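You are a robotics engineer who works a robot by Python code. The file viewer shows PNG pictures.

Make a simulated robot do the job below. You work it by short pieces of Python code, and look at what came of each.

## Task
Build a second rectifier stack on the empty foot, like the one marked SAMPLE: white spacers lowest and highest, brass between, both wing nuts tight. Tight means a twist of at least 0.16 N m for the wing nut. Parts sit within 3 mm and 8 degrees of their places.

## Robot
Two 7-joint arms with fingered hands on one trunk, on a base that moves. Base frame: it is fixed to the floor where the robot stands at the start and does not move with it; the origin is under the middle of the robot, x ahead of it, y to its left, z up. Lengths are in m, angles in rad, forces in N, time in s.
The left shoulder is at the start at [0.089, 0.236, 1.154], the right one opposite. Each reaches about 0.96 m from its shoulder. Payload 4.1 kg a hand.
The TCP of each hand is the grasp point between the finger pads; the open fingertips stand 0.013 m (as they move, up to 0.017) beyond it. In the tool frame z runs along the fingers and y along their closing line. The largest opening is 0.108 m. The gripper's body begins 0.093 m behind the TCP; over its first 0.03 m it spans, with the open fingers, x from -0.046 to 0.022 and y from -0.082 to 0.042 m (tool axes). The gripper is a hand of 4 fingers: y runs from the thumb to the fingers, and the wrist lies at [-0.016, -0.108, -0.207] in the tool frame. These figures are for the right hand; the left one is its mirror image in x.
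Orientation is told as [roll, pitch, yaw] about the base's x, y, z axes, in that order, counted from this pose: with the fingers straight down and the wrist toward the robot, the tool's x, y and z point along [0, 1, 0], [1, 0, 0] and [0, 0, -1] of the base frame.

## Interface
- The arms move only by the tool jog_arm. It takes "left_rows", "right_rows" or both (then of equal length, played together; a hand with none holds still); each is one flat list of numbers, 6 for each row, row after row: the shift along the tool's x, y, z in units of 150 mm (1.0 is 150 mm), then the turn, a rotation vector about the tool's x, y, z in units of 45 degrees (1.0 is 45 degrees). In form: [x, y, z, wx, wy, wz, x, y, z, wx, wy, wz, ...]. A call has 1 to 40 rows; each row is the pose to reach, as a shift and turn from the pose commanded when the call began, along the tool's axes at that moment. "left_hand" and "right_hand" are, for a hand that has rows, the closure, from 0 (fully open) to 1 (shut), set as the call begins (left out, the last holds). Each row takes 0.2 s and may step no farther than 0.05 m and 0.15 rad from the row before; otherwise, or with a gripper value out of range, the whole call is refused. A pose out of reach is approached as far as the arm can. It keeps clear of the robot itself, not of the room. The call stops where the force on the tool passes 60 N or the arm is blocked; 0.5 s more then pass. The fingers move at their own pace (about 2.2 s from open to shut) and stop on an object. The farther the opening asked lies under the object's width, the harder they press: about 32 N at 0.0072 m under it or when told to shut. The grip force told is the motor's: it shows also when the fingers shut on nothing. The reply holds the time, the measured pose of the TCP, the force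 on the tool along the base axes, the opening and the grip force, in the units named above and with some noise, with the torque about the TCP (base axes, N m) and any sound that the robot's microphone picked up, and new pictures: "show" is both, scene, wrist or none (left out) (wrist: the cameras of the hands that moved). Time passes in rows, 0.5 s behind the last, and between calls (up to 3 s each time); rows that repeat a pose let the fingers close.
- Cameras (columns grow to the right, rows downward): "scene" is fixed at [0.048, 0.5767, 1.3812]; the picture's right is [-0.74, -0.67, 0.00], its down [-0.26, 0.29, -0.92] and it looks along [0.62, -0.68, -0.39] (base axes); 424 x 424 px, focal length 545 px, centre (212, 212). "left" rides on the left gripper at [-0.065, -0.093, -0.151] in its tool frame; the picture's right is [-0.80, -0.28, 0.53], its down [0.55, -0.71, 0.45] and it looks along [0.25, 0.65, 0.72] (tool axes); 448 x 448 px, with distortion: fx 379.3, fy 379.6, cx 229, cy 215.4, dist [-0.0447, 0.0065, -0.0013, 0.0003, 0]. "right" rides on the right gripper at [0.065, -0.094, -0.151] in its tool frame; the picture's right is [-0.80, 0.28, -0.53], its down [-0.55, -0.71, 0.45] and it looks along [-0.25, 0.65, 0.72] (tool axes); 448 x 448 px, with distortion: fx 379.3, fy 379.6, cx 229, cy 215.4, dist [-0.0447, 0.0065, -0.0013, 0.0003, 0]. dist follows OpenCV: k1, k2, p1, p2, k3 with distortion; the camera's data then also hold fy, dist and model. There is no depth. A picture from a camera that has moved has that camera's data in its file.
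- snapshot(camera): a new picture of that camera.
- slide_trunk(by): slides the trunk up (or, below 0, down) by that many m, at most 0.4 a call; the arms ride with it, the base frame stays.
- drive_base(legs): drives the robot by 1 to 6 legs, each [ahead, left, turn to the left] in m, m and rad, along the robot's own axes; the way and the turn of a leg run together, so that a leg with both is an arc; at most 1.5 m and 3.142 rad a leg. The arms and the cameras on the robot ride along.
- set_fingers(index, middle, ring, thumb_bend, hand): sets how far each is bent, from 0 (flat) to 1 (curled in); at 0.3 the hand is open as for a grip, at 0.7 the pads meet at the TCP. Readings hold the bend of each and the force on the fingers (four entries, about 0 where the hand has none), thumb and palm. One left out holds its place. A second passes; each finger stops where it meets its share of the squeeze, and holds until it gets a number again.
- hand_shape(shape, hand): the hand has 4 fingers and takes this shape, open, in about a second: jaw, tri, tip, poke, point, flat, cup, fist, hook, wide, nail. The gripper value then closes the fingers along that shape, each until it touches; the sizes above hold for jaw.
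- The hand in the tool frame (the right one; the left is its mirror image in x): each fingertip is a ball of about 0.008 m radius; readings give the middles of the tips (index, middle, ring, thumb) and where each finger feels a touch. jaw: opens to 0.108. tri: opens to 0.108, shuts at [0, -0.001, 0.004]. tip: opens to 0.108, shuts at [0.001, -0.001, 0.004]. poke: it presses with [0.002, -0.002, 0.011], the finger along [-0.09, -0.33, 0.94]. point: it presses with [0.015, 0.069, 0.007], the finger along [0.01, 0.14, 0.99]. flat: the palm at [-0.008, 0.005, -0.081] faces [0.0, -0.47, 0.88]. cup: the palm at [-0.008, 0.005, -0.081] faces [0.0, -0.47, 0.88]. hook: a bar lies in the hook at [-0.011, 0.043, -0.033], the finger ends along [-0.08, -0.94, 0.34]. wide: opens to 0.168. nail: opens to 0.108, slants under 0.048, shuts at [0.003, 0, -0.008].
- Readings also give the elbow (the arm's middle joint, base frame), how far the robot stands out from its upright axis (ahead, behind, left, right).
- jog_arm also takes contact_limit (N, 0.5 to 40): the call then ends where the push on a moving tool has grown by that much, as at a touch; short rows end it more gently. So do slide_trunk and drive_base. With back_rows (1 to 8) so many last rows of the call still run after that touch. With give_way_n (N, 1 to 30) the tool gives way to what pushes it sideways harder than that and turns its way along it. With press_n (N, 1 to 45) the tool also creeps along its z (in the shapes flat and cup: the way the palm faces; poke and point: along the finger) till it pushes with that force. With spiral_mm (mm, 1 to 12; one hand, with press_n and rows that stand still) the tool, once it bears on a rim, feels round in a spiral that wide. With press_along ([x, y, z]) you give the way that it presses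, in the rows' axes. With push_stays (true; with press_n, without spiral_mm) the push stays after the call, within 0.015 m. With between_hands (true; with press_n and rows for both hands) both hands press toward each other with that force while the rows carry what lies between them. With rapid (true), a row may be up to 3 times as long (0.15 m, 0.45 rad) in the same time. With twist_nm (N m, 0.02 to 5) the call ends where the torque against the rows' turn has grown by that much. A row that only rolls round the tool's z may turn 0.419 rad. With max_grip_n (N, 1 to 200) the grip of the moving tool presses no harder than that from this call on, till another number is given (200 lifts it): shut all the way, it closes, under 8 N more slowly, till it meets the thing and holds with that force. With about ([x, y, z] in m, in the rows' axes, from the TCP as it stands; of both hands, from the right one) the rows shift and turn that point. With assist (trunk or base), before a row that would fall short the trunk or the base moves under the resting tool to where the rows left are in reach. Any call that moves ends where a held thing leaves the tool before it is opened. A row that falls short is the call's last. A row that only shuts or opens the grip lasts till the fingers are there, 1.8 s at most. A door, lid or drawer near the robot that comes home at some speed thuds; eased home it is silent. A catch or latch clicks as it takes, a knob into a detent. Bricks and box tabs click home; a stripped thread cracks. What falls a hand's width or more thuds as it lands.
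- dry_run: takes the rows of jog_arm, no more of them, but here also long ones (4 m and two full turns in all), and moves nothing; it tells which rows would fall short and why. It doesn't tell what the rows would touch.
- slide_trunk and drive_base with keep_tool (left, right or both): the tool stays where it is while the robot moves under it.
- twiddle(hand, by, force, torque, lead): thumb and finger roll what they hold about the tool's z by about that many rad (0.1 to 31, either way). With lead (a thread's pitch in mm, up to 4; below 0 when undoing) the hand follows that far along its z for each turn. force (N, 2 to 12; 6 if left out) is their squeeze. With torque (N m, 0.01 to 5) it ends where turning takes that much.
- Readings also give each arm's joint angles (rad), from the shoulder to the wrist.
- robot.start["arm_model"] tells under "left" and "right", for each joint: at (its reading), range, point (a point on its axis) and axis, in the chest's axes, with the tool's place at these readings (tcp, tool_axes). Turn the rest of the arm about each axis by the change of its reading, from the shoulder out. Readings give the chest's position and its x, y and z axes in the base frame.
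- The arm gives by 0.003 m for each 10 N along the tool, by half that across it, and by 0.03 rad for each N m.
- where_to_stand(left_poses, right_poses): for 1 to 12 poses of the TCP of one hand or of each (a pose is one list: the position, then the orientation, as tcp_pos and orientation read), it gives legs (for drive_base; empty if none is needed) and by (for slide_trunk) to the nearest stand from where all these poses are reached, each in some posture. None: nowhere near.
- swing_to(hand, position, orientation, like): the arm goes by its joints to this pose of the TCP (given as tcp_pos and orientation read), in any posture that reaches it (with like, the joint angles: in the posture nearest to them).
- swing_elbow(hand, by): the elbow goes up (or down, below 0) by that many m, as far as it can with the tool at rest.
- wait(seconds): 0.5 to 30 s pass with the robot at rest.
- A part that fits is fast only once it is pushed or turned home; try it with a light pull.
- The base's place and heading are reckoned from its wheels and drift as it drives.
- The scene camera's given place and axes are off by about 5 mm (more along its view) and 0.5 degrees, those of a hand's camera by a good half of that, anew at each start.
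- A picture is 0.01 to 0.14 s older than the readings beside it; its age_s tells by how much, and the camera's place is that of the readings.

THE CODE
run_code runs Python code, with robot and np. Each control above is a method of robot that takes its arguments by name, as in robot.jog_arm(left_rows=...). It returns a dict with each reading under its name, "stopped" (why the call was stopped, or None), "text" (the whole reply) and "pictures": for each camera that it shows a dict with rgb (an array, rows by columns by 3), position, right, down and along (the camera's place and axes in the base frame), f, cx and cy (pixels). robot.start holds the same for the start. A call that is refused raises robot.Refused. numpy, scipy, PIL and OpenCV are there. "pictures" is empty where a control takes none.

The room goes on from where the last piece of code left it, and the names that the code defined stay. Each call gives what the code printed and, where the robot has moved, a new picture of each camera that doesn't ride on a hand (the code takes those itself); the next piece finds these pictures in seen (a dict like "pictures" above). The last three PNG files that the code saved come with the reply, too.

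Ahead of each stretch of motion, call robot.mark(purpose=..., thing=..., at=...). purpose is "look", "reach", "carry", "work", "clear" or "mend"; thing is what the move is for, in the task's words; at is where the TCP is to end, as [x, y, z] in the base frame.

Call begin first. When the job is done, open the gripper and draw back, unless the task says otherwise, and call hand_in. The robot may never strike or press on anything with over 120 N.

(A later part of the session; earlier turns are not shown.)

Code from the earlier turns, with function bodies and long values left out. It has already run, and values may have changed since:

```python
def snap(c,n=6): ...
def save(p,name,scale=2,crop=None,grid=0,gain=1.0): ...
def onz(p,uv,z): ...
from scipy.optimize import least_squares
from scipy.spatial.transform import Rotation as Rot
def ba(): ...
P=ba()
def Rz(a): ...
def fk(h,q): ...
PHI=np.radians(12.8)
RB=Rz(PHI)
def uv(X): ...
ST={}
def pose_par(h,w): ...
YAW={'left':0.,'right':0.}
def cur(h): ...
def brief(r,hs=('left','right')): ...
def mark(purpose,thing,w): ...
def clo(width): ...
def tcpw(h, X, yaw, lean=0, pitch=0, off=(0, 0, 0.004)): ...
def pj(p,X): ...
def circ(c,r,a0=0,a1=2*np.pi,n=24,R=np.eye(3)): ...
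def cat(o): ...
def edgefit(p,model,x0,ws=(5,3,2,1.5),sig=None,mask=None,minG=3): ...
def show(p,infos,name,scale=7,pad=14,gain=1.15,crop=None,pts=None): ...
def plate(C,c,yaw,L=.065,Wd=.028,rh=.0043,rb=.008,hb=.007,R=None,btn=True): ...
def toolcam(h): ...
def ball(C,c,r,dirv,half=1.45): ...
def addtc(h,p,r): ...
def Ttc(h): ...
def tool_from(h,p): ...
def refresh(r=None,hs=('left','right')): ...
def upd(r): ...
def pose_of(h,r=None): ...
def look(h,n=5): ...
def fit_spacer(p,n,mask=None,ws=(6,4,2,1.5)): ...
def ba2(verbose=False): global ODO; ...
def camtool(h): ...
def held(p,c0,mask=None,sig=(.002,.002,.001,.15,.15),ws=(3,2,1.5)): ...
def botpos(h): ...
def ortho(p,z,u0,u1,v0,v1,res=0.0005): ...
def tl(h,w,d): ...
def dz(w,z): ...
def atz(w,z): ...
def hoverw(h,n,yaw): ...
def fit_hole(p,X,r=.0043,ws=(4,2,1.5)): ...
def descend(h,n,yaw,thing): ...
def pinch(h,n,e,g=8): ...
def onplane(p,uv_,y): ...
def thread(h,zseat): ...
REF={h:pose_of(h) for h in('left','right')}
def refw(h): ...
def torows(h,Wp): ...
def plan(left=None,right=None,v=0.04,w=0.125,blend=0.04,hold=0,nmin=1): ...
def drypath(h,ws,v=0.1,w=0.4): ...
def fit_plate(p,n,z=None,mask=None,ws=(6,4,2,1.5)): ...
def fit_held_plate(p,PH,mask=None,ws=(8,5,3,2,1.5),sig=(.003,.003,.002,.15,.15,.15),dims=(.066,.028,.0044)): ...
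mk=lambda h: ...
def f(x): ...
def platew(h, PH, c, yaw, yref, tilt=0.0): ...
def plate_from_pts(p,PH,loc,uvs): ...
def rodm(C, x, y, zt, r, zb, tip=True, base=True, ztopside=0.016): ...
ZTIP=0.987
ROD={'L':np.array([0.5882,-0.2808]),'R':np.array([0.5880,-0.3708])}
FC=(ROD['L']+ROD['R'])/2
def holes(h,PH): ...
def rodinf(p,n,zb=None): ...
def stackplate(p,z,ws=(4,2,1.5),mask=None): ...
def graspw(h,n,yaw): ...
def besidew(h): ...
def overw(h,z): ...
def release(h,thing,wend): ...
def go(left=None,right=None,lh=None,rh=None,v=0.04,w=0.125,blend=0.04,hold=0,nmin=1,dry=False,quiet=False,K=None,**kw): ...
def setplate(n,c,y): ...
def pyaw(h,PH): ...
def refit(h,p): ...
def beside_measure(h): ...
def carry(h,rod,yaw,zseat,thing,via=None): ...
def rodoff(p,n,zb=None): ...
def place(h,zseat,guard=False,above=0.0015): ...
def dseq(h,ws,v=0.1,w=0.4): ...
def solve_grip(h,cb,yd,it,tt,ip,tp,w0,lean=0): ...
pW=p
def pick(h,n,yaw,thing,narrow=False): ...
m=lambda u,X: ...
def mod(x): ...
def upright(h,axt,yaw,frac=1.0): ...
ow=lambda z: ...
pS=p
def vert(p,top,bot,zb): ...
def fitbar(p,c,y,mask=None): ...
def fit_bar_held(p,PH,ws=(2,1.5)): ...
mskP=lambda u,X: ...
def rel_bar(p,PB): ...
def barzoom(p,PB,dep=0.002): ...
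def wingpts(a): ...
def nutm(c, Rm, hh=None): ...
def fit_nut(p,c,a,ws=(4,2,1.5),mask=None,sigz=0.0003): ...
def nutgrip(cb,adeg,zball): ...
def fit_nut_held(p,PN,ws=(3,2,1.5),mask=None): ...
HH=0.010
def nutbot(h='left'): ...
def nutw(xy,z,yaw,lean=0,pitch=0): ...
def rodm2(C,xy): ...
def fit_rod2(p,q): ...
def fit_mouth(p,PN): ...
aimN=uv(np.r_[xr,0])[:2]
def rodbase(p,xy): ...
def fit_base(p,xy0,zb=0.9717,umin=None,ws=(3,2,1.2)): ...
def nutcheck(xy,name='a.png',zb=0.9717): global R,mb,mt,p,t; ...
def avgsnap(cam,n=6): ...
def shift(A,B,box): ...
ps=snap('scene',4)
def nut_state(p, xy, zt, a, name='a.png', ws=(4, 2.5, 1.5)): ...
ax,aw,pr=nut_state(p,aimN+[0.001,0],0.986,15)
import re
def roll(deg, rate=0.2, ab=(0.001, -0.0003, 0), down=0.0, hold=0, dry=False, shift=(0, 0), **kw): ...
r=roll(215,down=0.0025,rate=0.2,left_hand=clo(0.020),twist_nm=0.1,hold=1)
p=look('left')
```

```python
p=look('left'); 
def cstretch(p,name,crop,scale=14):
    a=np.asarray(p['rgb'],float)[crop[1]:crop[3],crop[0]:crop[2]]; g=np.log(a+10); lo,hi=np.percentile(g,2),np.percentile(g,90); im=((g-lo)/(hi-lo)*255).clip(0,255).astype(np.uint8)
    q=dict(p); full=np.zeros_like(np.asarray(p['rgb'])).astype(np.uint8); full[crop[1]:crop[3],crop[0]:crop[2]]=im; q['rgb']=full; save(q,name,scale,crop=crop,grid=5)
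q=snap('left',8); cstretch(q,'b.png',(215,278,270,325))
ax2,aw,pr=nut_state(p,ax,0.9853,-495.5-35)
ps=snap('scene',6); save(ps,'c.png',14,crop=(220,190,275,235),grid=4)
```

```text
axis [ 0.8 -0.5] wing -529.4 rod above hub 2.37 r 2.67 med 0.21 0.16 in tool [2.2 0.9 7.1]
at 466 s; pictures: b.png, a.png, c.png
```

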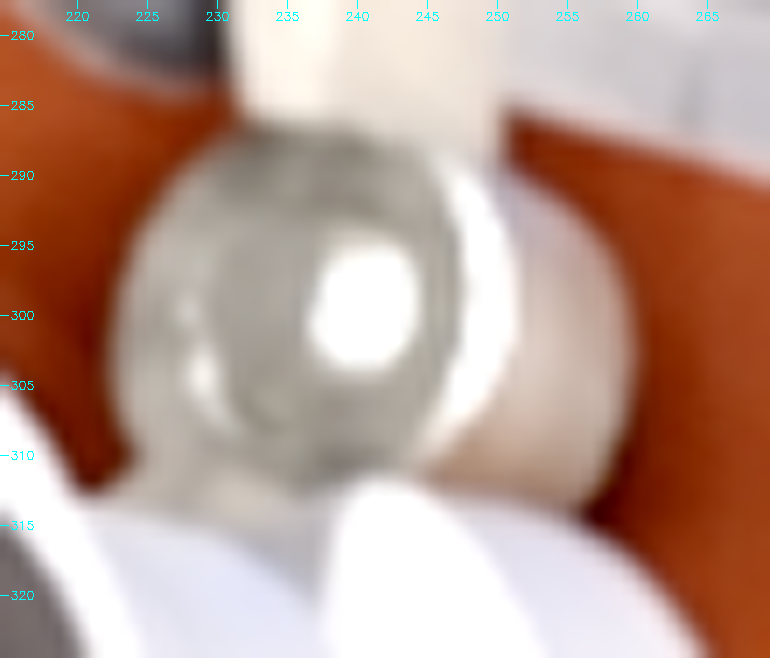

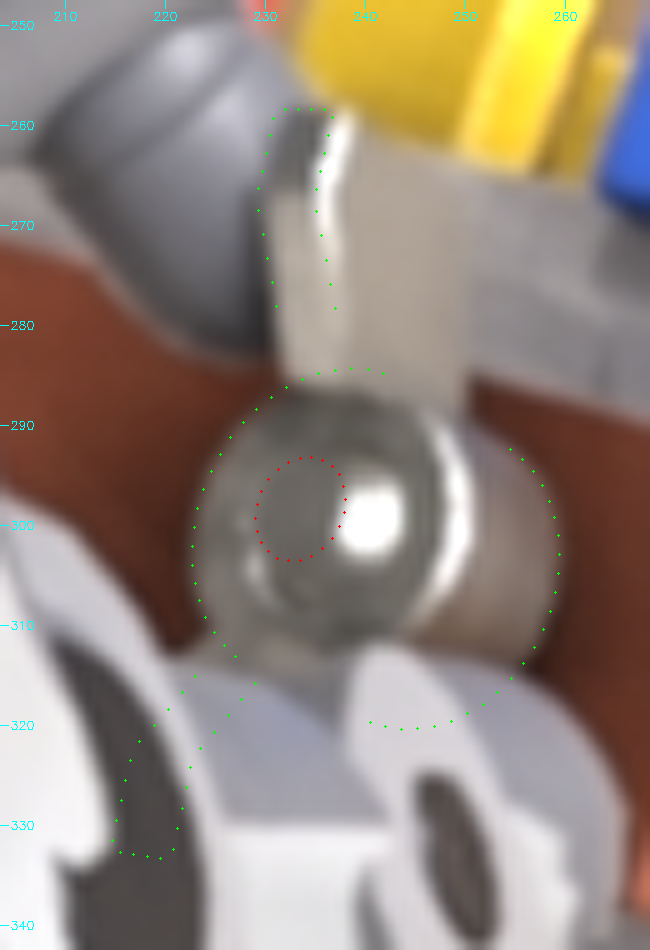

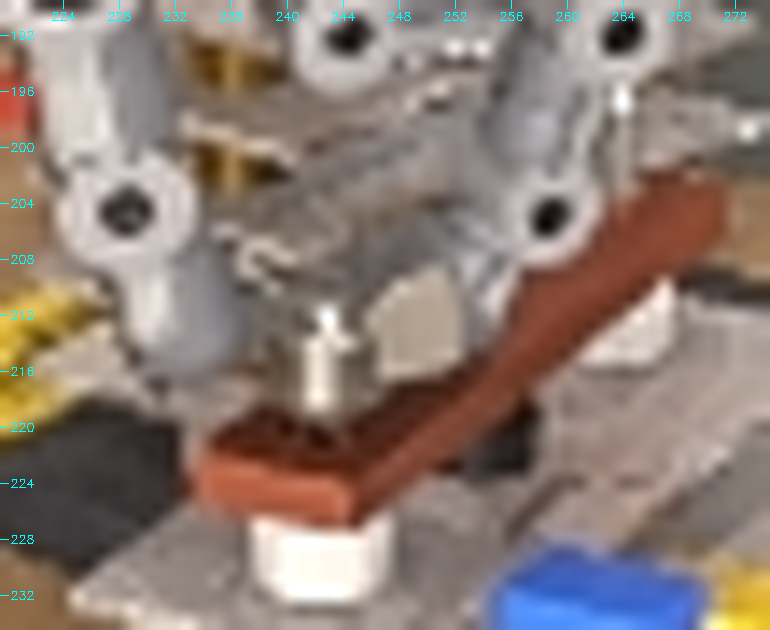

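```python
ps_a=ps; p_a=p
def orbit(axis,turns,zball,rad=0.0192,n=12,opening=0.040,zdrop=0.00125,dry=False,lead=2):
    w0=refw('left'); yaw=w0[3]; it=(0.0,opening/2+0.007,0.0042); W=[]
    N=int(round(turns*n))
    for k in [0]*lead+list(range(1,N+1)):
        th=np.radians(yaw-360*k/n); rr=rad if 0<k<N else 0.018
        W.append(tcpw('left',np.r_[axis+rr*np.array([np.cos(th),np.sin(th)]),zball-zdrop*k/n],yaw,0,0,it))
    rows=torows('left',np.array(W))
    if dry: r=robot.dry_run(left_rows=rows); print(len(W),r['text'].split('\nleft fingertips')[0][:300]); return
    r=upd(robot.jog_arm(left_rows=rows,left_hand=clo(opening))); m=cur('left')
    REF['left']=pose_par('left',m if r['stopped'] else W[-1]+0.25*(m-W[-1])); brief(r,['left']); print(r['left_finger forces'],r.get('left_touch'),r['left_fingertips']); 
    snd=[l for l in r['text'].split('\n') if 'sound' in l.lower() or 'heard' in l.lower()]
    if snd: print('SOUND',snd)
    return r
axL=(ax+ax2)/2; print(axL-ROD['L'],ax2-ROD['L'])
axL=ax2
orbit(axL,1,0.988,dry=True)
r=orbit(axL,1,0.988)
p=look('left'); ax3,aw,pr=nut_state(p,axL,0.984,-495.5-33)
ps=snap('scene',6); save(ps,'c.png',14,crop=(220,190,275,235),grid=4)
print('wing shift in scene',shift(np.asarray(ps_a['rgb'],float),np.asarray(ps['rgb'],float),(240,213,252,219)),'stack',shift(np.asarray(ps_a['rgb'],float),np.asarray(ps['rgb'],float),(232,221,250,234)))
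```

```text
[-0.0005 -0.0003] [-0.0001 -0.0005]
14 every row is in reach
t 469.8 stopped None
  left [   0.5943   -0.2757    0.9909 -495.499     0.1466   -0.2802] F [0.5, -1.6, -0.6] T [-0.01, -0.02, 0.05] w 0.0439 g 0.0 q [2.22, 0.386, -2.414, 1.567, -2.82, -0.967, -2.162]
[1.8, 0.0, 0.0, 0.0, 0.1, 0.0] [[-0.0034, 0.0284, 0.0035], None, None, None] [[0.0003, 0.0334, 0.0048], [0.0099, -0.005, -0.0507], [0.0269, -0.0066, -0.0597], [0.0024, -0.0274, 0.0031]]
axis [0.2 0.5] wing -533.3 rod above hub 4.02 r 2.96 med 0.35 0.18 in tool [-0.5  8.   6.9]
wing shift in scene [-0.12  0.4 ] stack [-0.01 -0.  ]
at 470 s; pictures: scene, a.png, c.png
```

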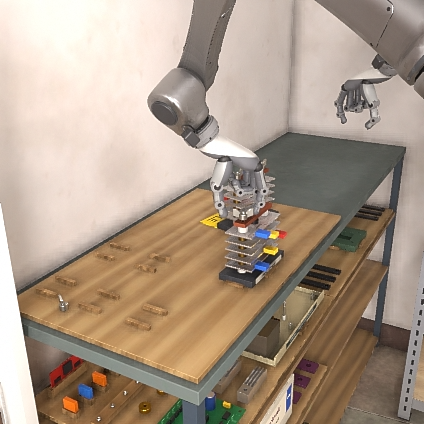

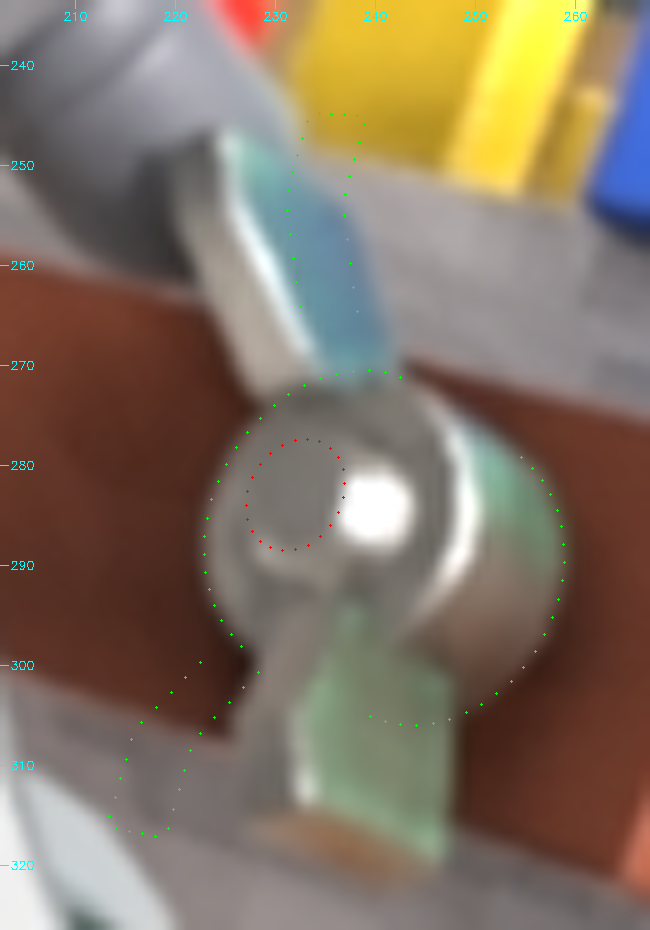

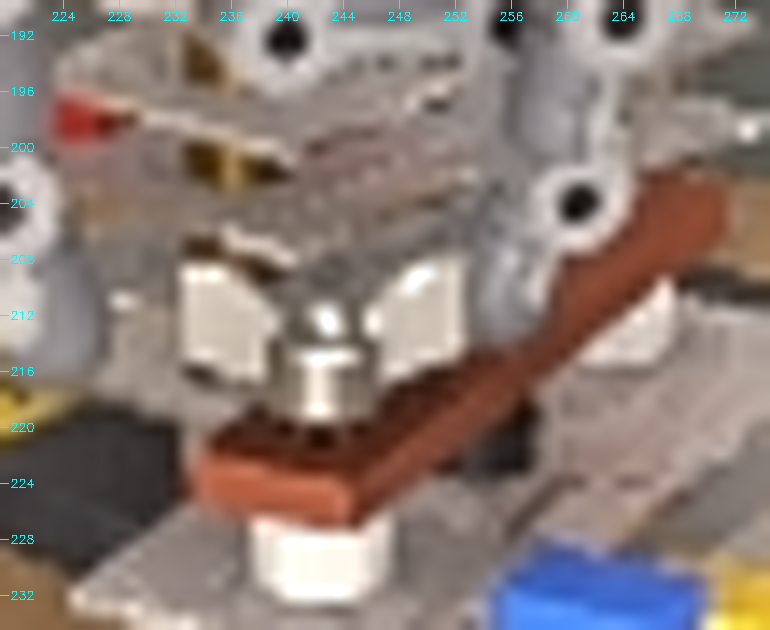

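```python
q=snap('left',8); q['tool']=p['tool']
p=look('left'); save(p,'b.png',4,crop=(150,200,340,390),grid=10,gain=1.3)
ax3,aw,pr=nut_state(p,ax3,0.984,-495.5-15)
cstretch(q,'c.png',(215,262,270,310))
```

```text
axis [-0.  -0.1] wing -510.2 rod above hub 3.77 r 2.9 med 0.27 0.13 in tool [-0.5  8.1  6.9]
at 470 s; pictures: b.png, a.png, c.png
```

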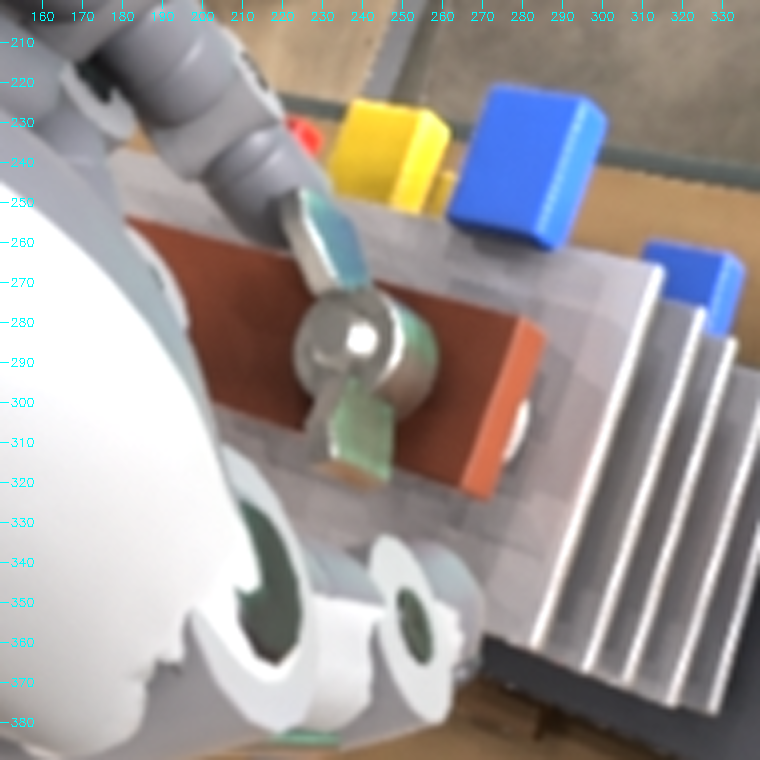

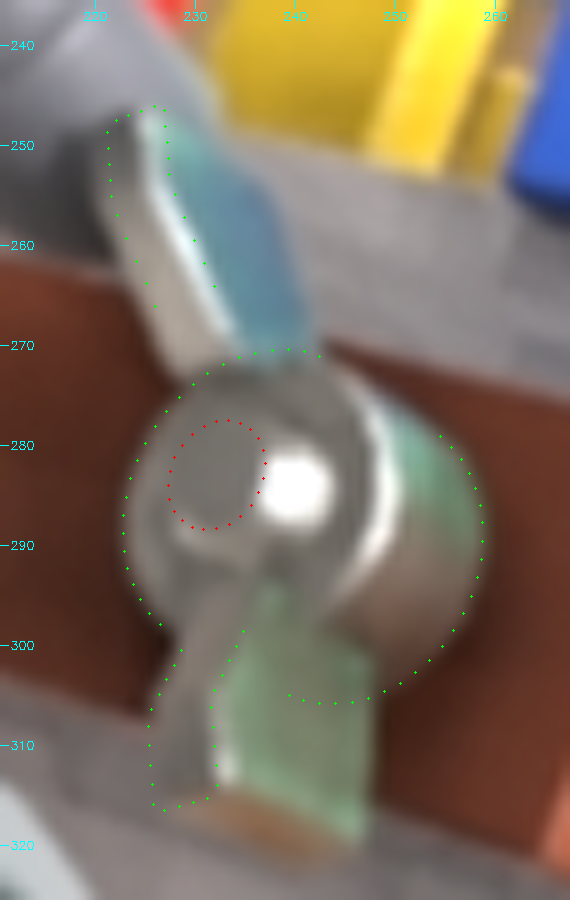

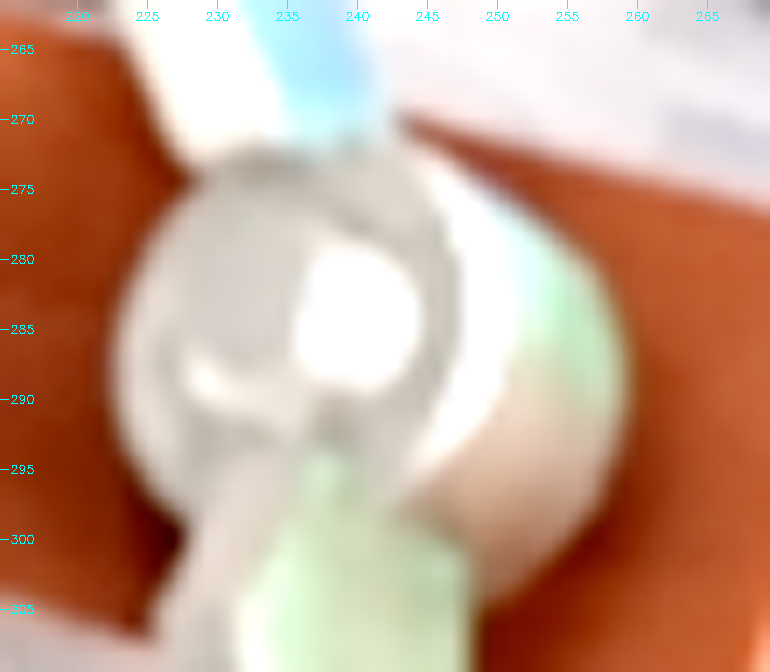

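```python
def bar_end(p,side=1):
    x,inf=edgefit(p,lambda x:plate(p['position'],np.r_[x[:2],0.9717],x[2],.06,.012,.0044,btn=False)[:4],np.r_[(RB@np.r_[FC,0])[:2],PHI],ws=(3,2,1.5),sig=np.array([.003,.003,.01]),mask=lambda u,X:(u[:,0]>250)|((u[:,0]>205)&(u[:,0]<222)))
    return np.r_[x[:2],0.9717]+Rz(x[2])@[0,side*.045,0],inf
H,infb=bar_end(p); show(p,[infb],'a.png',5,crop=(180,240,310,340))
uc=pj(p,RB@np.r_[ax3,0.984])[0]
s=least_squares(lambda z:pj(p,H+[0,0,z[0]])[0]-uc,[0.012]); print('hub top above bar',s.x*1000,s.fun, uv(H)[:2]-ROD['L'])
# sample, same measure from the earlier picture
for nm,rt,ht in (('L',(199.0,110.3),(200.7,115.3)),):
    B=onz(pS,ht,0.9817); s=least_squares(lambda z:pj(pS,B+[0,0,z[0]])[0]-rt,[0.005]); print('sample protrusion',s.x*1000,s.fun)
```

```text
hub top above bar [13.2606] [-0.3367  0.5572] [0.0005 0.0005]
sample protrusion [4.3975] [ 0.2259 -0.0657]
at 470 s; pictures: a.png
```

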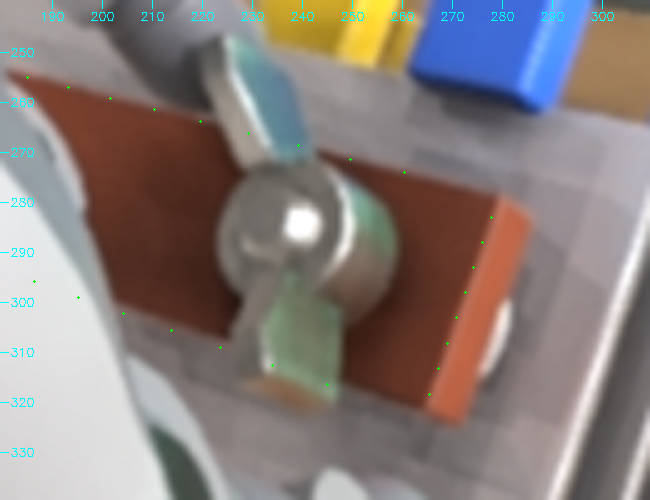

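```python
t,R=pose_of('left'); e=R.T@(RB@np.r_[ax3,0.984]-t); print(e*1000)
dzv=cur('left')[2]-0.9905
# recentre on the axis while the fingers open, then roll back
sh=(e[0]-0.001,e[1]+0.0003)
roll(-550,rate=0.33,shift=sh,down=dzv,dry=True)
print(ST['left_joint angles'],robot.start['arm_model']['left']['range'])
```

```text
[-0.484   8.0649  6.9063]
Traceback (most recent call last):
  File "code200", line 5, in <module>
    roll(-550,rate=0.33,shift=sh,down=dzv,dry=True)
    ~~~~^^^^^^^^^^^^^^^^^^^^^^^^^^^^^^^^^^^^^^^^^^^
  File "code195", line 11, in roll
    if dry: r=robot.dry_run(left_rows=rows); print(len(s),r['text'].split('\nleft fingertips')[0][:300]); return r
              ~~~~~~~~~~~~~^^^^^^^^^^^^^^^^
Refused: -9.23098669932993 is not a number from -8.88889 to 8.88889
at 470 s; pictures: none, as the robot has not moved
```

```python
def roll(deg,rate=0.2,ab=(0.001,-0.0003,0),down=0.0,hold=0,dry=False,shift=(0,0),pre=0,**kw):
    tot=np.radians(abs(deg)); steps=[]; acc=0; lead=[0.0]*pre+[0.04,0.10,0.14]
    while acc<tot-1e-9:
        k=len(steps); st=min(lead[k] if k<len(lead) else rate,rate,max(0.05,0.5*(tot-acc)),tot-acc); steps.append(st); acc+=st
    s=np.cumsum(steps)*np.sign(deg); rows=[]
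    for i,k in enumerate(list(s)+[s[-1]]*hold):
        f=min(1,(i+1)/3); rows+=[f*shift[0]/0.15,f*shift[1]/0.15,f*down/0.15,0,0,((k+np.pi)%(2*np.pi)-np.pi)/(np.pi/4)]
    rows=[float(x) for x in rows]
    if dry: r=robot.dry_run(left_rows=rows); print(len(s),r['text'].split('\nleft fingertips')[0][:400]); return r
    y0=cur('left')[3]
    r=upd(robot.jog_arm(left_rows=rows,about=[float(x) for x in ab],**kw)); done=s[-1]
    if r['stopped']:
        m=re.search(r'row (\d+)',r['stopped']); done=s[min(int(m.group(1)),len(s))-1] if m else s[-1]/2
    YAW['left']=y0-np.degrees(done); m_=cur('left'); YAW['left']=m_[3]; REF['left']=pose_par('left',m_); brief(r,['left'])
    snd=[l for l in r['text'].split('\n') if 'sound' in l.lower() or 'heard' in l.lower()]
    if snd: print('SOUND',snd)
    print(r['left_finger forces'],r.get('left_touch'),r["left joints allow a turn about the tool's z of"]); return r
for dg in (-550,-400): roll(dg,rate=0.33,shift=sh,down=dzv,dry=True)
print(ST['left_joint angles'],robot.start['arm_model']['left']['range'])
```

```text
35 left hand would fall short: row 12, 13, 14, 15, 16, 17, 18, 19, 32, 33, 34, 35 (row 12: the arm would meet the robot's body; short by 0.0 m and 2.374 rad; another posture of the arm reaches the last pose; with assist the robot looks for a place from which the rows are in reach)
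27 left hand would fall short: row 12, 13, 14, 15, 16, 17, 18, 19 (row 12: the arm would meet the robot's body; short by 0.0 m and 2.374 rad; another posture of the arm reaches the last pose; with assist the robot looks for a place from which the rows are in reach)
[2.22, 0.386, -2.414, 1.567, -2.82, -0.967, -2.162] [[-1.15192, 2.96706], [-0.40143, 2.56563], [-2.56563, 2.56563], [0.03491, 2.51327], [-2.86234, 2.86234], [-2.00713, 2.00713], [-3.00197, 3.00197]]
at 470 s; pictures: scene
```

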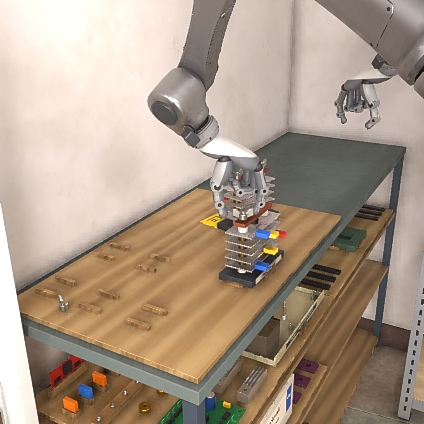

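```python
for dg,rt in ((-200,0.12),(-300,0.15),(-400,0.2),(-400,0.25)): roll(dg,rate=rt,shift=sh,down=dzv,dry=True)
w0=refw('left'); print(w0)
for yy in (-372,-12):
    print('to W2 with yaw',yy)
    W=dseq('left',[dz(w0,0.04),[.70,-.16,1.04,(w0[3]+yy)/2,0,0],[.814,-.029,.95,yy,0,0],[.814,-.029,.867,yy,0,0],[.80,-.05,.96,yy,0,0],[.588,-.371,1.02,yy+50,0,0],[.588,-.371,.99,yy+50,0,0],[.588,-.371,.99,yy-150,0,0]],v=0.06,w=0.3)
```

```text
32 left hand would fall short: row 28, 29, 30, 31, 32 (row 28: the arm would meet the robot's body; short by 0.0 m and 2.356 rad; another posture of the arm reaches the last pose; with assist the robot looks for a place from which the rows are in reach)
38 left hand would fall short: row 23, 24, 25, 26, 27, 28, 29, 30, 31, 32, 33, 34, 35, 36, 37, 38 (row 23: the arm would meet the robot's body; short by 0.0 m and 2.356 rad; another posture of the arm reaches the last pose; with assist the robot looks for a place from which the rows are in reach)
39 left hand would fall short: row 18, 19, 20, 21, 22, 23, 24, 25, 26, 27, 28, 29 (row 18: the arm would meet the robot's body; short by 0.0 m and 2.356 rad; another posture of the arm reaches the last pose; with assist the robot looks for a place from which the rows are in reach)
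33 left hand would fall short: row 15, 16, 17, 18, 19, 20, 21, 22, 23, 24 (row 15: the arm would meet the robot's body; short by 0.0 m and 2.339 rad; another posture of the arm reaches the last pose; with assist the robot looks for a place from which the rows are in reach)
[   0.5944   -0.2752    0.9909 -495.5156    0.0367   -0.07  ]
to W2 with yaw -372
left 31 left hand would fall short: row 8, 9, 10, 11, 12, 13, 14 (row 8: joint 3, 5 at its end (1 is at the shoulder); short by 0.046 m and 0.262 rad; another posture of the arm reaches the last pose; with assist the robot looks for a place from which the rows are in reach)
to W2 with yaw -12
left 40 left hand would fall short: row 18, 19, 20, 21, 22, 23, 35, 36, 37, 38, 39, 40 (row 18: joint 7 at its end (1 is at the shoulder); short by 0.006 m and 1.536 rad; another posture of the arm reaches the last pose; with assist the robot looks for a place from which the rows are in reach)
at 470 s; pictures: scene
```

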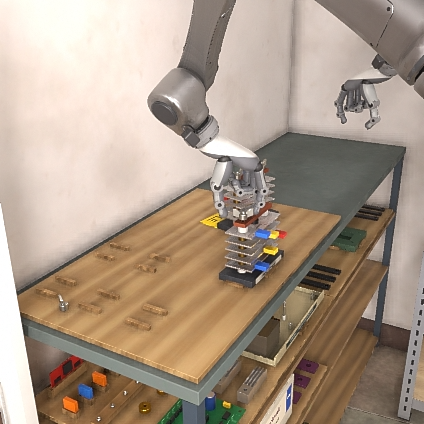

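```python
Cp=np.array(ST['chest position']); Ca=np.array(ST['chest axes']).T
def tochest(w,h='left'):
    p_,R_=pose_par(h,np.array(w,float)); return Ca.T@(p_-Cp),Ca.T@R_
q=np.array(ST['left_joint angles']); pp,RR,pts,axs=fk('left',q); print(pp-tochest(cur('left'))[0]); 
print('axis7 in tool',RR.T@axs[6],'wrist in tool',RR.T@(pts[5]-pp),'pt7',RR.T@(pts[6]-pp))
def ikq3(w,q0,q3,h='left'):
    p_,R_=tochest(w,h)
    def f(x):
        qq=np.insert(x,2,q3); a,b,_,_=fk(h,qq); return np.r_[a-p_,0.3*Rot.from_matrix(R_@b.T).as_rotvec()]
    s=least_squares(f,np.delete(q0,2)); return np.insert(s.x,2,q3),np.linalg.norm(s.fun)
for q3 in (-2.4,-2.05,-1.7,-1.3,-0.9):
    qq=np.array([2.2,0.37,-2.04,2.17,1.78,-1.24,2.99]); row=[]
    for yy in range(60,-301,-10):
        qq,e=ikq3([0.588,-0.281,0.99,yy,0,0],qq,q3)
        if yy%30==0: row.append('%d:(%.1f %.1f %.1f)'%(yy,*qq[4:]))
    print(q3,qq[:4].round(1),' '.join(row))
```

```text
[-0.003   0.0006  0.0031]
axis7 in tool [ 0.     -0.6018 -0.7987] wrist in tool [ 0.0162 -0.1082 -0.2069] pt7 [ 0.0162 -0.0751 -0.163 ]
-2.4 [ 2.4  0.2 -2.4  1.7] 60:(2.2 -0.7 2.7) 30:(1.3 -0.7 2.9) 0:(0.7 -0.8 2.7) -30:(0.3 -0.6 2.3) -60:(-0.1 -0.2 2.1) -90:(0.5 0.2 1.1) -120:(0.1 0.7 1.1) -150:(-0.0 1.1 0.8) -180:(-0.2 1.3 0.5) -210:(-0.4 1.4 0.1) -240:(-0.6 1.4 -0.2) -270:(-0.8 1.2 -0.5) -300:(-1.0 1.0 -0.7)
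-2.05 [ 2.2  0.3 -2.   2.1] 60:(1.7 -1.3 3.0) 30:(1.3 -1.3 2.8) 0:(0.8 -1.2 2.4) -30:(0.6 -0.9 1.9) -60:(0.7 -0.5 1.3) -90:(2.0 -0.2 -0.3) -120:(2.9 -0.7 -1.5) -150:(2.9 -1.1 -1.9) -180:(2.8 -1.3 -2.3) -210:(2.7 -1.4 -2.6) -240:(2.4 -1.4 -2.9) -270:(2.1 -1.3 -3.1) -300:(1.7 -1.3 -3.3)
-1.7 [ 1.8  0.5 -1.7  2.1] 60:(1.6 -1.7 3.0) 30:(1.2 -1.7 2.6) 0:(0.8 -1.5 2.1) -30:(0.7 -1.1 1.6) -60:(0.9 -0.7 1.0) -90:(1.7 -0.5 -0.1) -120:(2.4 -0.8 -1.1) -150:(2.6 -1.1 -1.6) -180:(2.5 -1.4 -2.0) -210:(2.4 -1.6 -2.3) -240:(2.2 -1.7 -2.7) -270:(1.9 -1.7 -3.0) -300:(1.6 -1.7 -3.3)
-1.3 [ 1.4  0.4 -1.3  2.1] 60:(1.3 -2.2 2.9) 30:(0.9 -2.1 2.4) 0:(0.7 -1.8 1.8) -30:(0.7 -1.4 1.3) -60:(1.0 -1.0 0.8) -90:(1.6 -0.8 -0.1) -120:(2.1 -1.0 -0.8) -150:(2.2 -1.4 -1.4) -180:(2.2 -1.7 -1.8) -210:(2.1 -1.9 -2.1) -240:(1.9 -2.1 -2.5) -270:(1.7 -2.2 -2.9) -300:(1.3 -2.2 -3.3)
-0.9 [ 0.9  0.1 -0.9  2. ] 60:(0.4 -2.7 2.2) 30:(0.1 -2.5 1.6) 0:(0.3 -2.2 1.3) -30:(0.6 -1.7 1.0) -60:(1.0 -1.4 0.5) -90:(1.4 -1.2 -0.1) -120:(1.8 -1.4 -0.7) -150:(2.0 -1.7 -1.2) -180:(2.0 -2.0 -1.6) -210:(1.9 -2.3 -1.9) -240:(1.7 -2.5 -2.3) -270:(1.3 -2.7 -2.9) -300:(0.4 -2.7 -4.1)
at 470 s; pictures: none, as the robot has not moved
```

```python
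xw,infw=edgefit(pW,lambda x:nutm(np.r_[x[:2],0.860],Rz(x[2])),np.r_[onz(pW,(165.5,432),0.86)[:2],PHI+np.radians(-10)],ws=(4,2,1.5)); print(uv(np.r_[xw[:2],0]),np.degrees(xw[2]-PHI),infw['med'])
P['W2']=np.r_[xw[:2],0.86]; aW2=np.degrees(xw[2]-PHI)
yy=aW2-360+2
w0=refw('left'); hw=np.r_[uv(P['W2'])[:2],0.912,yy,0,0]
for mid in ([0.60,-0.262,1.035,-400,0,0],[0.62,-0.23,1.035,-400,0,0],[0.65,-0.2,1.035,-400,0,0]):
    path=[dz(w0,0.035),np.array(mid,float),np.r_[0.78,-0.06,0.98,yy-3,0,0],hw]
    W=dseq('left',path+[atz(hw,0.867)],v=0.04,w=0.13)
    W=dseq('left',path+[atz(hw,0.867),[.80,-.05,.96,yy+10,0,0],[.62,-.33,1.03,-130,0,0],[.588,-.371,1.02,-110,0,0],[.588,-.371,.99,-110,0,0],[.588,-.371,.99,-430,0,0]],v=0.1,w=0.4)
```

```text
[ 0.8144 -0.0305  0.    ] -9.726219051887268 0.14555778631146676
left 26 every row is in reach
left 37 left hand would fall short: row 21, 22, 23, 24, 25, 26, 27, 28 (row 21: joint 7 at its end (1 is at the shoulder); short by 0.007 m and 0.838 rad; another posture of the arm reaches the last pose; with assist the robot looks for a place from which the rows are in reach)
left 25 left hand would fall short: row 17, 18, 19 (row 17: joint 3 at its end (1 is at the shoulder); short by 0.03 m and 0.07 rad; another posture of the arm reaches the last pose; with assist the robot looks for a place from which the rows are in reach)
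left 36 left hand would fall short: row 7, 20, 21, 22, 23, 24, 25, 26, 27 (row 7: joint 3 at its end (1 is at the shoulder); short by 0.069 m and 0.14 rad; another posture of the arm reaches the last pose; with assist the robot looks for a place from which the rows are in reach)
left 24 left hand would fall short: row 16, 17, 18, 19, 20, 21, 22, 23, 24 (row 16: joint 3, 5 at its end (1 is at the shoulder); short by 0.02 m and 0.052 rad; another posture of the arm reaches the last pose; with assist the robot looks for a place from which the rows are in reach)
left 36 left hand would fall short: row 7, 8, 9, 10, 11, 20, 21, 22, 23, 24, 25, 26, 27 (row 7: joint 3, 5 at its end (1 is at the shoulder); short by 0.099 m and 0.262 rad; another posture of the arm reaches the last pose; with assist the robot looks for a place from which the rows are in reach)
at 470 s; pictures: scene
```

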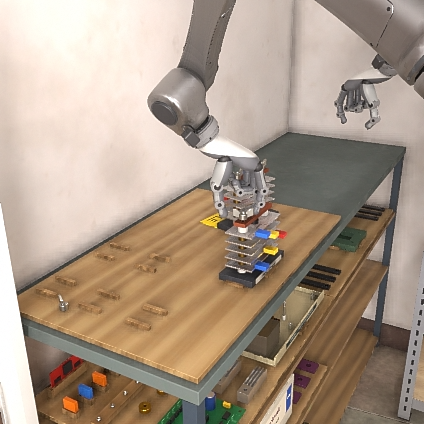

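```python
path=[dz(w0,0.035),np.array([0.60,-0.262,1.035,-400,0,0]),np.r_[0.78,-0.06,0.98,yy-3,0,0],hw]
mark('reach','wing nut',atz(hw,0.867))
r=go(left=path,v=0.04,w=0.13,lh=clo(0.048)); print(uv(r['left_elbow']),r['left_fingertips'])
p=look('left'); c,a,inf=fit_nut(p,P['W2'],np.radians(aW2)+PHI,sigz=0.00005); show(p,[inf],'a.png',10,12); save(p,'b.png',2)
```

```text
t 475.8 stopped None
  left [   0.8161   -0.0309    0.9127 -367.8159   -0.4268   -0.0827] F [0.7, -0.4, -0.8] T [0.02, 0.0, -0.01] w 0.0489 g 0.1 q [1.721, 0.949, -2.169, 1.361, -1.58, 0.386, -2.361]
[0.4891 0.1389 1.3292] [[-0.0018, 0.0323, 0.0041], [0.0099, -0.005, -0.0507], [0.0269, -0.0066, -0.0597], [0.0027, -0.0328, 0.0028]]
nut [ 0.8139 -0.0291  0.86  ] moved [-0.8  1.2 -0. ] ang -23.1 med 0.28 99
at 476 s; pictures: scene, a.png, b.png
```

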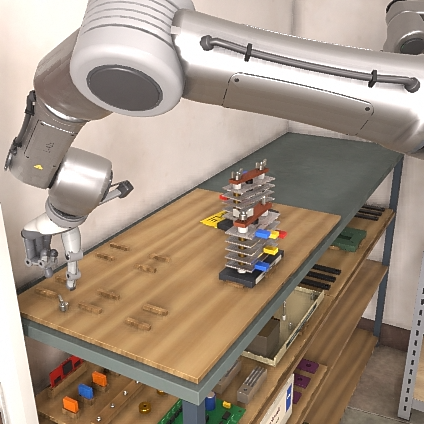

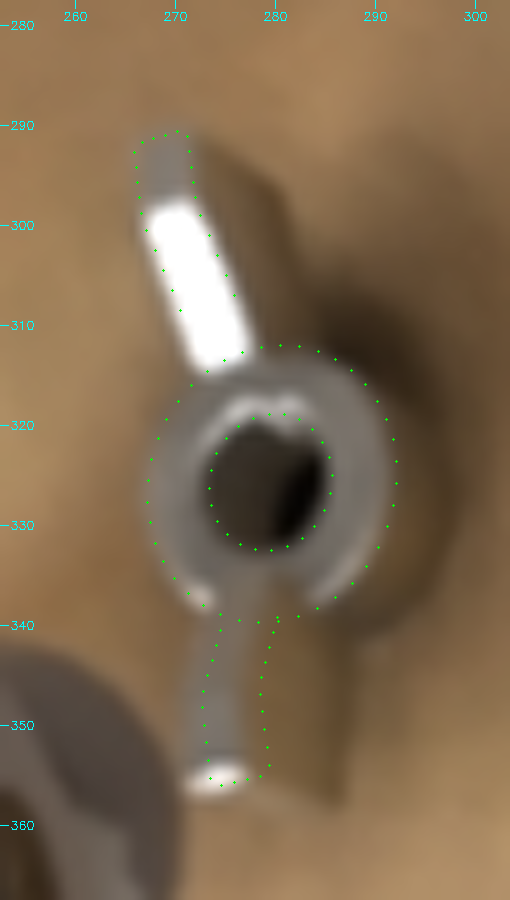

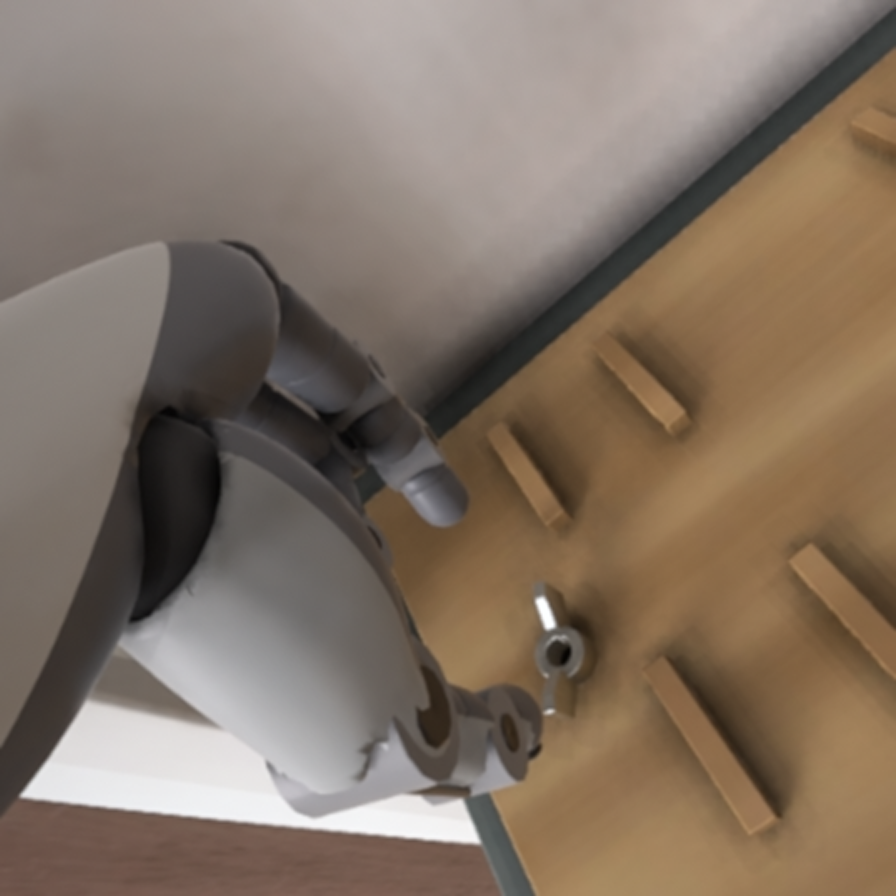

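```python
c,a,inf=fit_nut(p,c,a-0.02,ws=(2,1.5),sigz=0.00005)
adeg=np.degrees(a-PHI)-0.7-360
gw=nutgrip(uv(c),adeg,0.8640); gw[5]=0; print(gw)
drypath('left',[dz(gw,0.018),gw],v=0.02,w=0.1)
r=go(left=[dz(gw,0.018),gw],v=0.010,w=0.08,lh=clo(0.045),blend=0.008); print(r['left_fingertips'],r.get('left_touch'))
p=look('left'); c,a,inf=fit_nut(p,c,a,mask=lambda u,X:u[:,1]<332,sigz=0.00005); show(p,[inf],'a.png',7,30)
t,R=pose_of('left'); tips=np.array(r['left_fingertips']); tn=[(Rz(a).T@(t+R@tips[i]-c)*1000).round(1) for i in (0,3)]; print('tips in nut frame',tn)
```

```text
nut [ 0.814  -0.0286  0.86  ] moved [-0.1  0.5  0. ] ang -26.0 med 0.3 108
res [ 0.04 -0.02 -0.   -0.04  0.02  0.  ]
[   0.8135   -0.0294    0.8673 -384.18      0.        0.    ]
6 left hand would fall short: row 6 (row 6: joint 7 at its end (1 is at the shoulder); short by 0.005 m and 0.017 rad; another posture of the arm reaches the last pose; with assist the robot looks for a place from which the rows are in reach)
t 477.3 stopped None
  left [   0.8143   -0.0284    0.8852 -382.529     0.0013   -0.292 ] F [-1.3, -0.4, 1.1] T [-0.01, -0.02, -0.02] w 0.0451 g 0.1 q [1.379, 1.031, -1.724, 1.281, -1.443, 0.469, -3.004]
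[[-0.0004, 0.0296, 0.0046], [0.0099, -0.005, -0.0507], [0.0275, -0.0078, -0.0594], [0.003, -0.0312, 0.0027]] None
nut [ 0.8142 -0.0288  0.86  ] moved [ 0.2 -0.1  0. ] ang -25.6 med 0.25 97
tips in nut frame [array([29.5,  1.6, 20.4]), array([-31.4,   1.7,  22.6])]
at 477 s; pictures: scene, a.png
```

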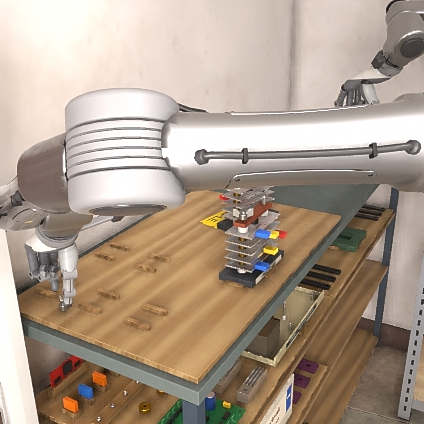

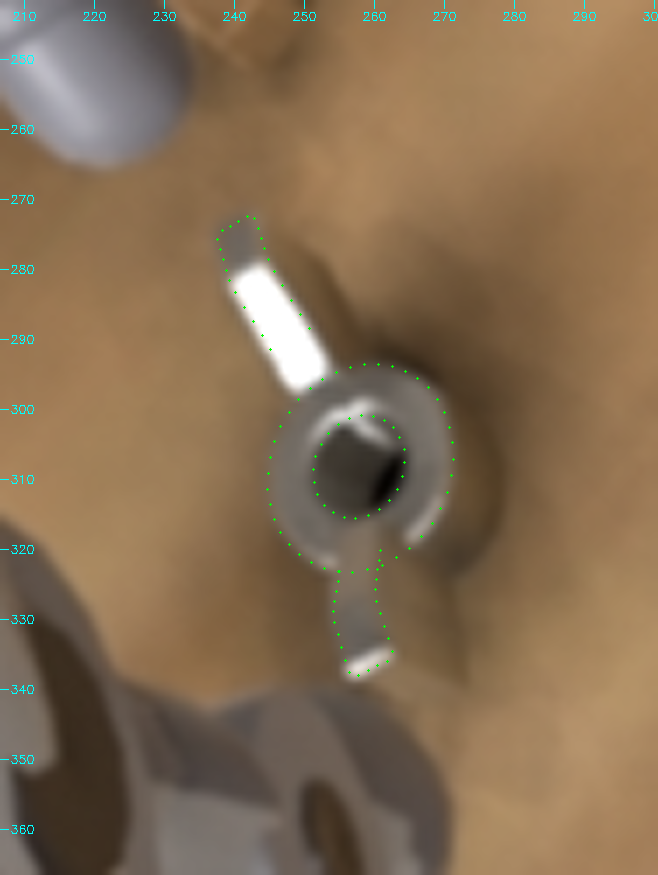

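```python
print(r['text'][:300]); print(uv(ST['left_elbow']))
r=upd(robot.swing_elbow(hand='left',by=0.05)); brief(r,['left']); print(uv(r['left_elbow']),r['text'][:200])
REF['left']=pose_par('left',cur('left'))
p=look('left'); c,a,inf=fit_nut(p,c,a,mask=lambda u,X:u[:,1]<336,sigz=0.00005)
gw=nutgrip(uv(c),np.degrees(a-PHI)-360,0.8640); gw[5]=0; print(gw)
go(left=[gw],v=0.005,dry=True)
```

```text
time: 477.3
left_tcp_pos: [0.801, 0.1527, 0.8856]
left_orientation: [0.001, 0.006, -0.171]
left_force: [-1.3, -0.4, 1.1]
left_torque: [-0.01, -0.02, -0.02]
left_width: 0.0451
left_finger_force: 0.1
left_shape: tip
left_bend: [0.53, 0.93, 0.95, 0.54]
left_finger forces: [0.0, 0.0, 0.1, 0.0, 0.0, 0.1]
[0.4698 0.1903 1.2411]
t 477.7 stopped None
  left [   0.813    -0.0297    0.8861 -382.5916    0.0328   -0.2829] F [0.0, -0.2, 0.0] T [-0.01, 0.0, -0.04] w 0.0451 g 0.0 q [1.379, 1.031, -1.726, 1.281, -1.442, 0.468, -3.002]
[0.4698 0.1903 1.2411] time: 477.7
left_tcp_pos: [0.8004, 0.15, 0.8852]
left_orientation: [0.001, 0.006, -0.171]
left_force: [0.0, -0.2, 0.0]
left_torque: [-0.01, 0.0, -0.04]
left_width: 0.0451
left_finger_force: 0.0
left_s
nut [ 0.8134 -0.0292  0.86  ] moved [-0.6 -0.5  0. ] ang -25.8 med 0.27 101
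res [ 0.04 -0.02 -0.   -0.04  0.02  0.  ]
[   0.813    -0.03      0.8673 -383.2811    0.        0.    ]
7 rows every row is in reach
at 478 s; pictures: scene
```

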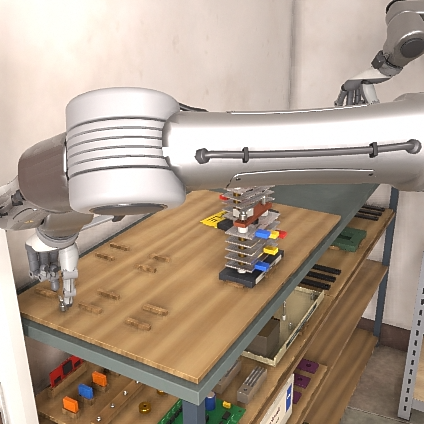

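```python
print([l for l in r['text'].split('\n') if not l.startswith(('left_','right_'))])
Cp=np.array(ST['chest position']); Ca=np.array(ST['chest axes']).T
q=np.array(ST['left_joint angles']); w=cur('left')
q0,e=ikq3(w,q,q[2]); print(q0.round(3),e)
for nm,d in (('z-18',[0,0,-.018,0,0,0]),('yaw+3',[0,0,0,3,0,0]),('lean+3',[0,0,0,0,3,0]),('pitch+3',[0,0,0,0,0,3])):
    q1,e=ikq3(w+np.array(d),q0,q[2]); print(nm,(q1-q0).round(3))
q1,e=ikq3(w,q0,q[2]-0.1); print('q3-0.1',(q1-q0).round(3))
```

```text
['time: 477.7', 'left hand out of reach, approached as far as the arm can: row 1', 'trunk travel left (down, up): [-0.721, 0.219]', 'robot x, y, heading: [0.1399, -0.2559, 0.224]', 'stands out: [0.79, 0.289, 0.555, 0.682]', 'chest position: [0.1432, -0.2608, 1.2171]', 'chest axes: [[0.9753, 0.2208, -0.0035], [-0.2208, 0.9753, 0.0005], [0.0035, 0.0003, 1.0]]']
[ 1.371  1.024 -1.726  1.265 -1.424  0.467 -3.025] 5.501490852063154e-09
z-18 [-0.028 -0.019  0.    -0.022 -0.005 -0.023 -0.006]
yaw+3 [ 0.012 -0.002  0.     0.014 -0.091  0.014  0.136]
lean+3 [-0.02   0.005  0.    -0.021  0.138 -0.015 -0.114]
pitch+3 [-0.008  0.019  0.     0.033 -0.055 -0.061  0.049]
q3-0.1 [ 0.051 -0.007 -0.1    0.002  0.075 -0.051 -0.019]
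at 478 s; pictures: none, as the robot has not moved
```

```python
cb=uv(c); adeg=np.degrees(a-PHI)-360
gw=tcpw('left',np.r_[cb[:2],0.8640],adeg+2.9+2.0,-1.5,1.0,(0.0012,-0.0006,0.0035)); print(gw)
go(left=[gw],v=0.006,dry=True)
r=go(left=[gw],v=0.006); print(r['left_fingertips'],r.get('left_touch'),[l for l in r['text'].split('\n') if 'reach' in l])
p=look('left'); c,a,inf=fit_nut(p,c,a,mask=lambda u,X:u[:,1]<325,sigz=0.00005); show(p,[inf],'a.png',7,30)
t,R=pose_of('left'); tips=np.array(r['left_fingertips']); tn=[(Rz(a).T@(t+R@tips[i]-c)*1000).round(1) for i in (0,3)]; print('tips in nut frame',tn)
```

```text
[   0.8135   -0.0306    0.8675 -380.9124   -1.5       1.    ]
6 rows every row is in reach
t 479.1 stopped None
  left [   0.8147   -0.0303    0.8686 -381.196    -1.1935    1.1701] F [0.0, 0.2, -0.9] T [0.01, -0.02, -0.02] w 0.0451 g 0.1 q [1.389, 1.012, -1.775, 1.29, -1.56, 0.412, -2.859]
[[-0.0004, 0.0296, 0.0046], [0.0099, -0.005, -0.0507], [0.0275, -0.0078, -0.0594], [0.003, -0.0312, 0.0027]] None []
nut [ 0.8149 -0.0291  0.86  ] moved [1.4 0.5 0. ] ang -25.4 med 0.37 93
tips in nut frame [array([30. ,  0.6,  4.6]), array([-30.9,  -0.4,   5.3])]
at 479 s; pictures: scene, a.png
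```

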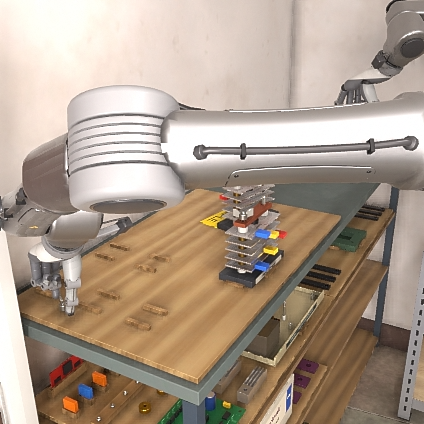

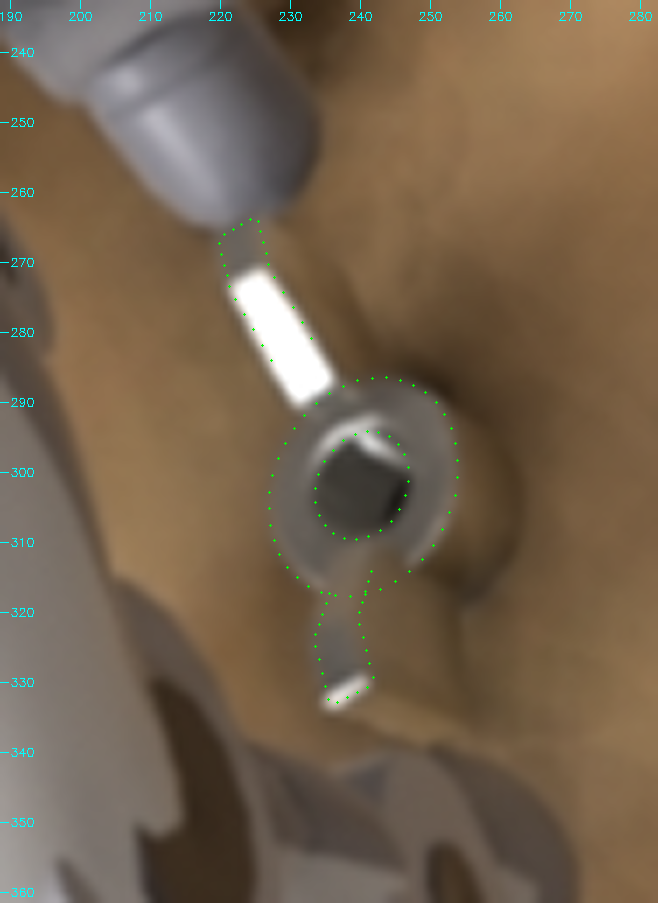

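```python
r=go(left=[dz(refw('left'),-0.0005)],lh=1.0,max_grip_n=8,nmin=1,hold=3); print(r['left_fingertips'],r.get('left_touch'),r['left_finger forces'])
p=look('left'); c,a,inf=fit_nut(p,c,a,mask=lambda u,X:u[:,1]<320,sigz=0.00005); show(p,[inf],'b.png',7,30)
t,R=pose_of('left'); print('touch',[(Rz(a).T@(t+R@r['left_touch'][i]-c)*1000).round(1) for i in (0,3)])
PN=dict(c=R.T@(c-t),R=R.T@Rz(a)); print(PN['c']*1000)
assert min(r['left_finger forces'][0],r['left_finger forces'][4])>3 and r['left_width']>0.031
mark('carry','wing nut',np.r_[ROD['R'],1.0])
w0=refw('left')
r=go(left=[dz(w0,0.025)+[-0.002,0,0,4,0,0]],v=0.007); print(r['left_fingertips'],r.get('left_touch'),r['left_finger forces'])
p=look('left'); mb,mt,infs=fit_mouth(p,PN); t,R=p['tool']; show(p,infs+[dict(u=pj(p,cat(nutm(t+R@PN['c'],R@PN['R'])[2:])[0]))],'a.png',7,30)
```

```text
t 481.0 stopped None
  left [   0.8143   -0.0301    0.8672 -381.2343   -1.2581    1.0473] F [0.2, -0.4, -0.5] T [-0.01, 0.0, 0.0] w 0.034 g 7.8 q [1.388, 1.009, -1.775, 1.288, -1.56, 0.412, -2.859]
[[0.0, 0.0238, 0.0043], [0.0091, -0.0044, -0.061], [0.0275, -0.0064, -0.0687], [0.002, -0.0249, 0.0034]] [[0.0002, 0.0206, 0.0044], None, None, [0.0006, -0.0186, 0.003]] [7.8, 0.1, 0.1, 0.1, 7.8, 0.0]
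nut [ 0.8151 -0.0288  0.86  ] moved [0.2 0.3 0. ] ang -23.4 med 0.29 94
touch [array([20.5, -0.5,  3.1]), array([-18.8,  -1.6,   3.8])]
[1.3806 0.1274 7.1722]
t 482.9 stopped None
  left [   0.8122   -0.0302    0.8923 -377.2015   -1.5721    1.3253] F [-0.8, 0.2, 0.4] T [-0.03, -0.03, 0.0] w 0.0335 g 7.4 q [1.464, 1.033, -1.808, 1.353, -1.682, 0.459, -2.642]
[[-0.0005, 0.0247, 0.0035], [0.0086, -0.0037, -0.0633], [0.0277, -0.0045, -0.0707], [0.0021, -0.0241, 0.0031]] [[0.0002, 0.0199, 0.0045], None, None, [0.0011, -0.0179, 0.0035]] [7.7, 0.1, 0.0, 0.1, 7.9, 0.0]
mouth shift (nut frame) [ 0.85 -0.12] top shift [ 0.12 -0.58] 0.35 0.4
at 483 s; pictures: scene, b.png, a.png
```

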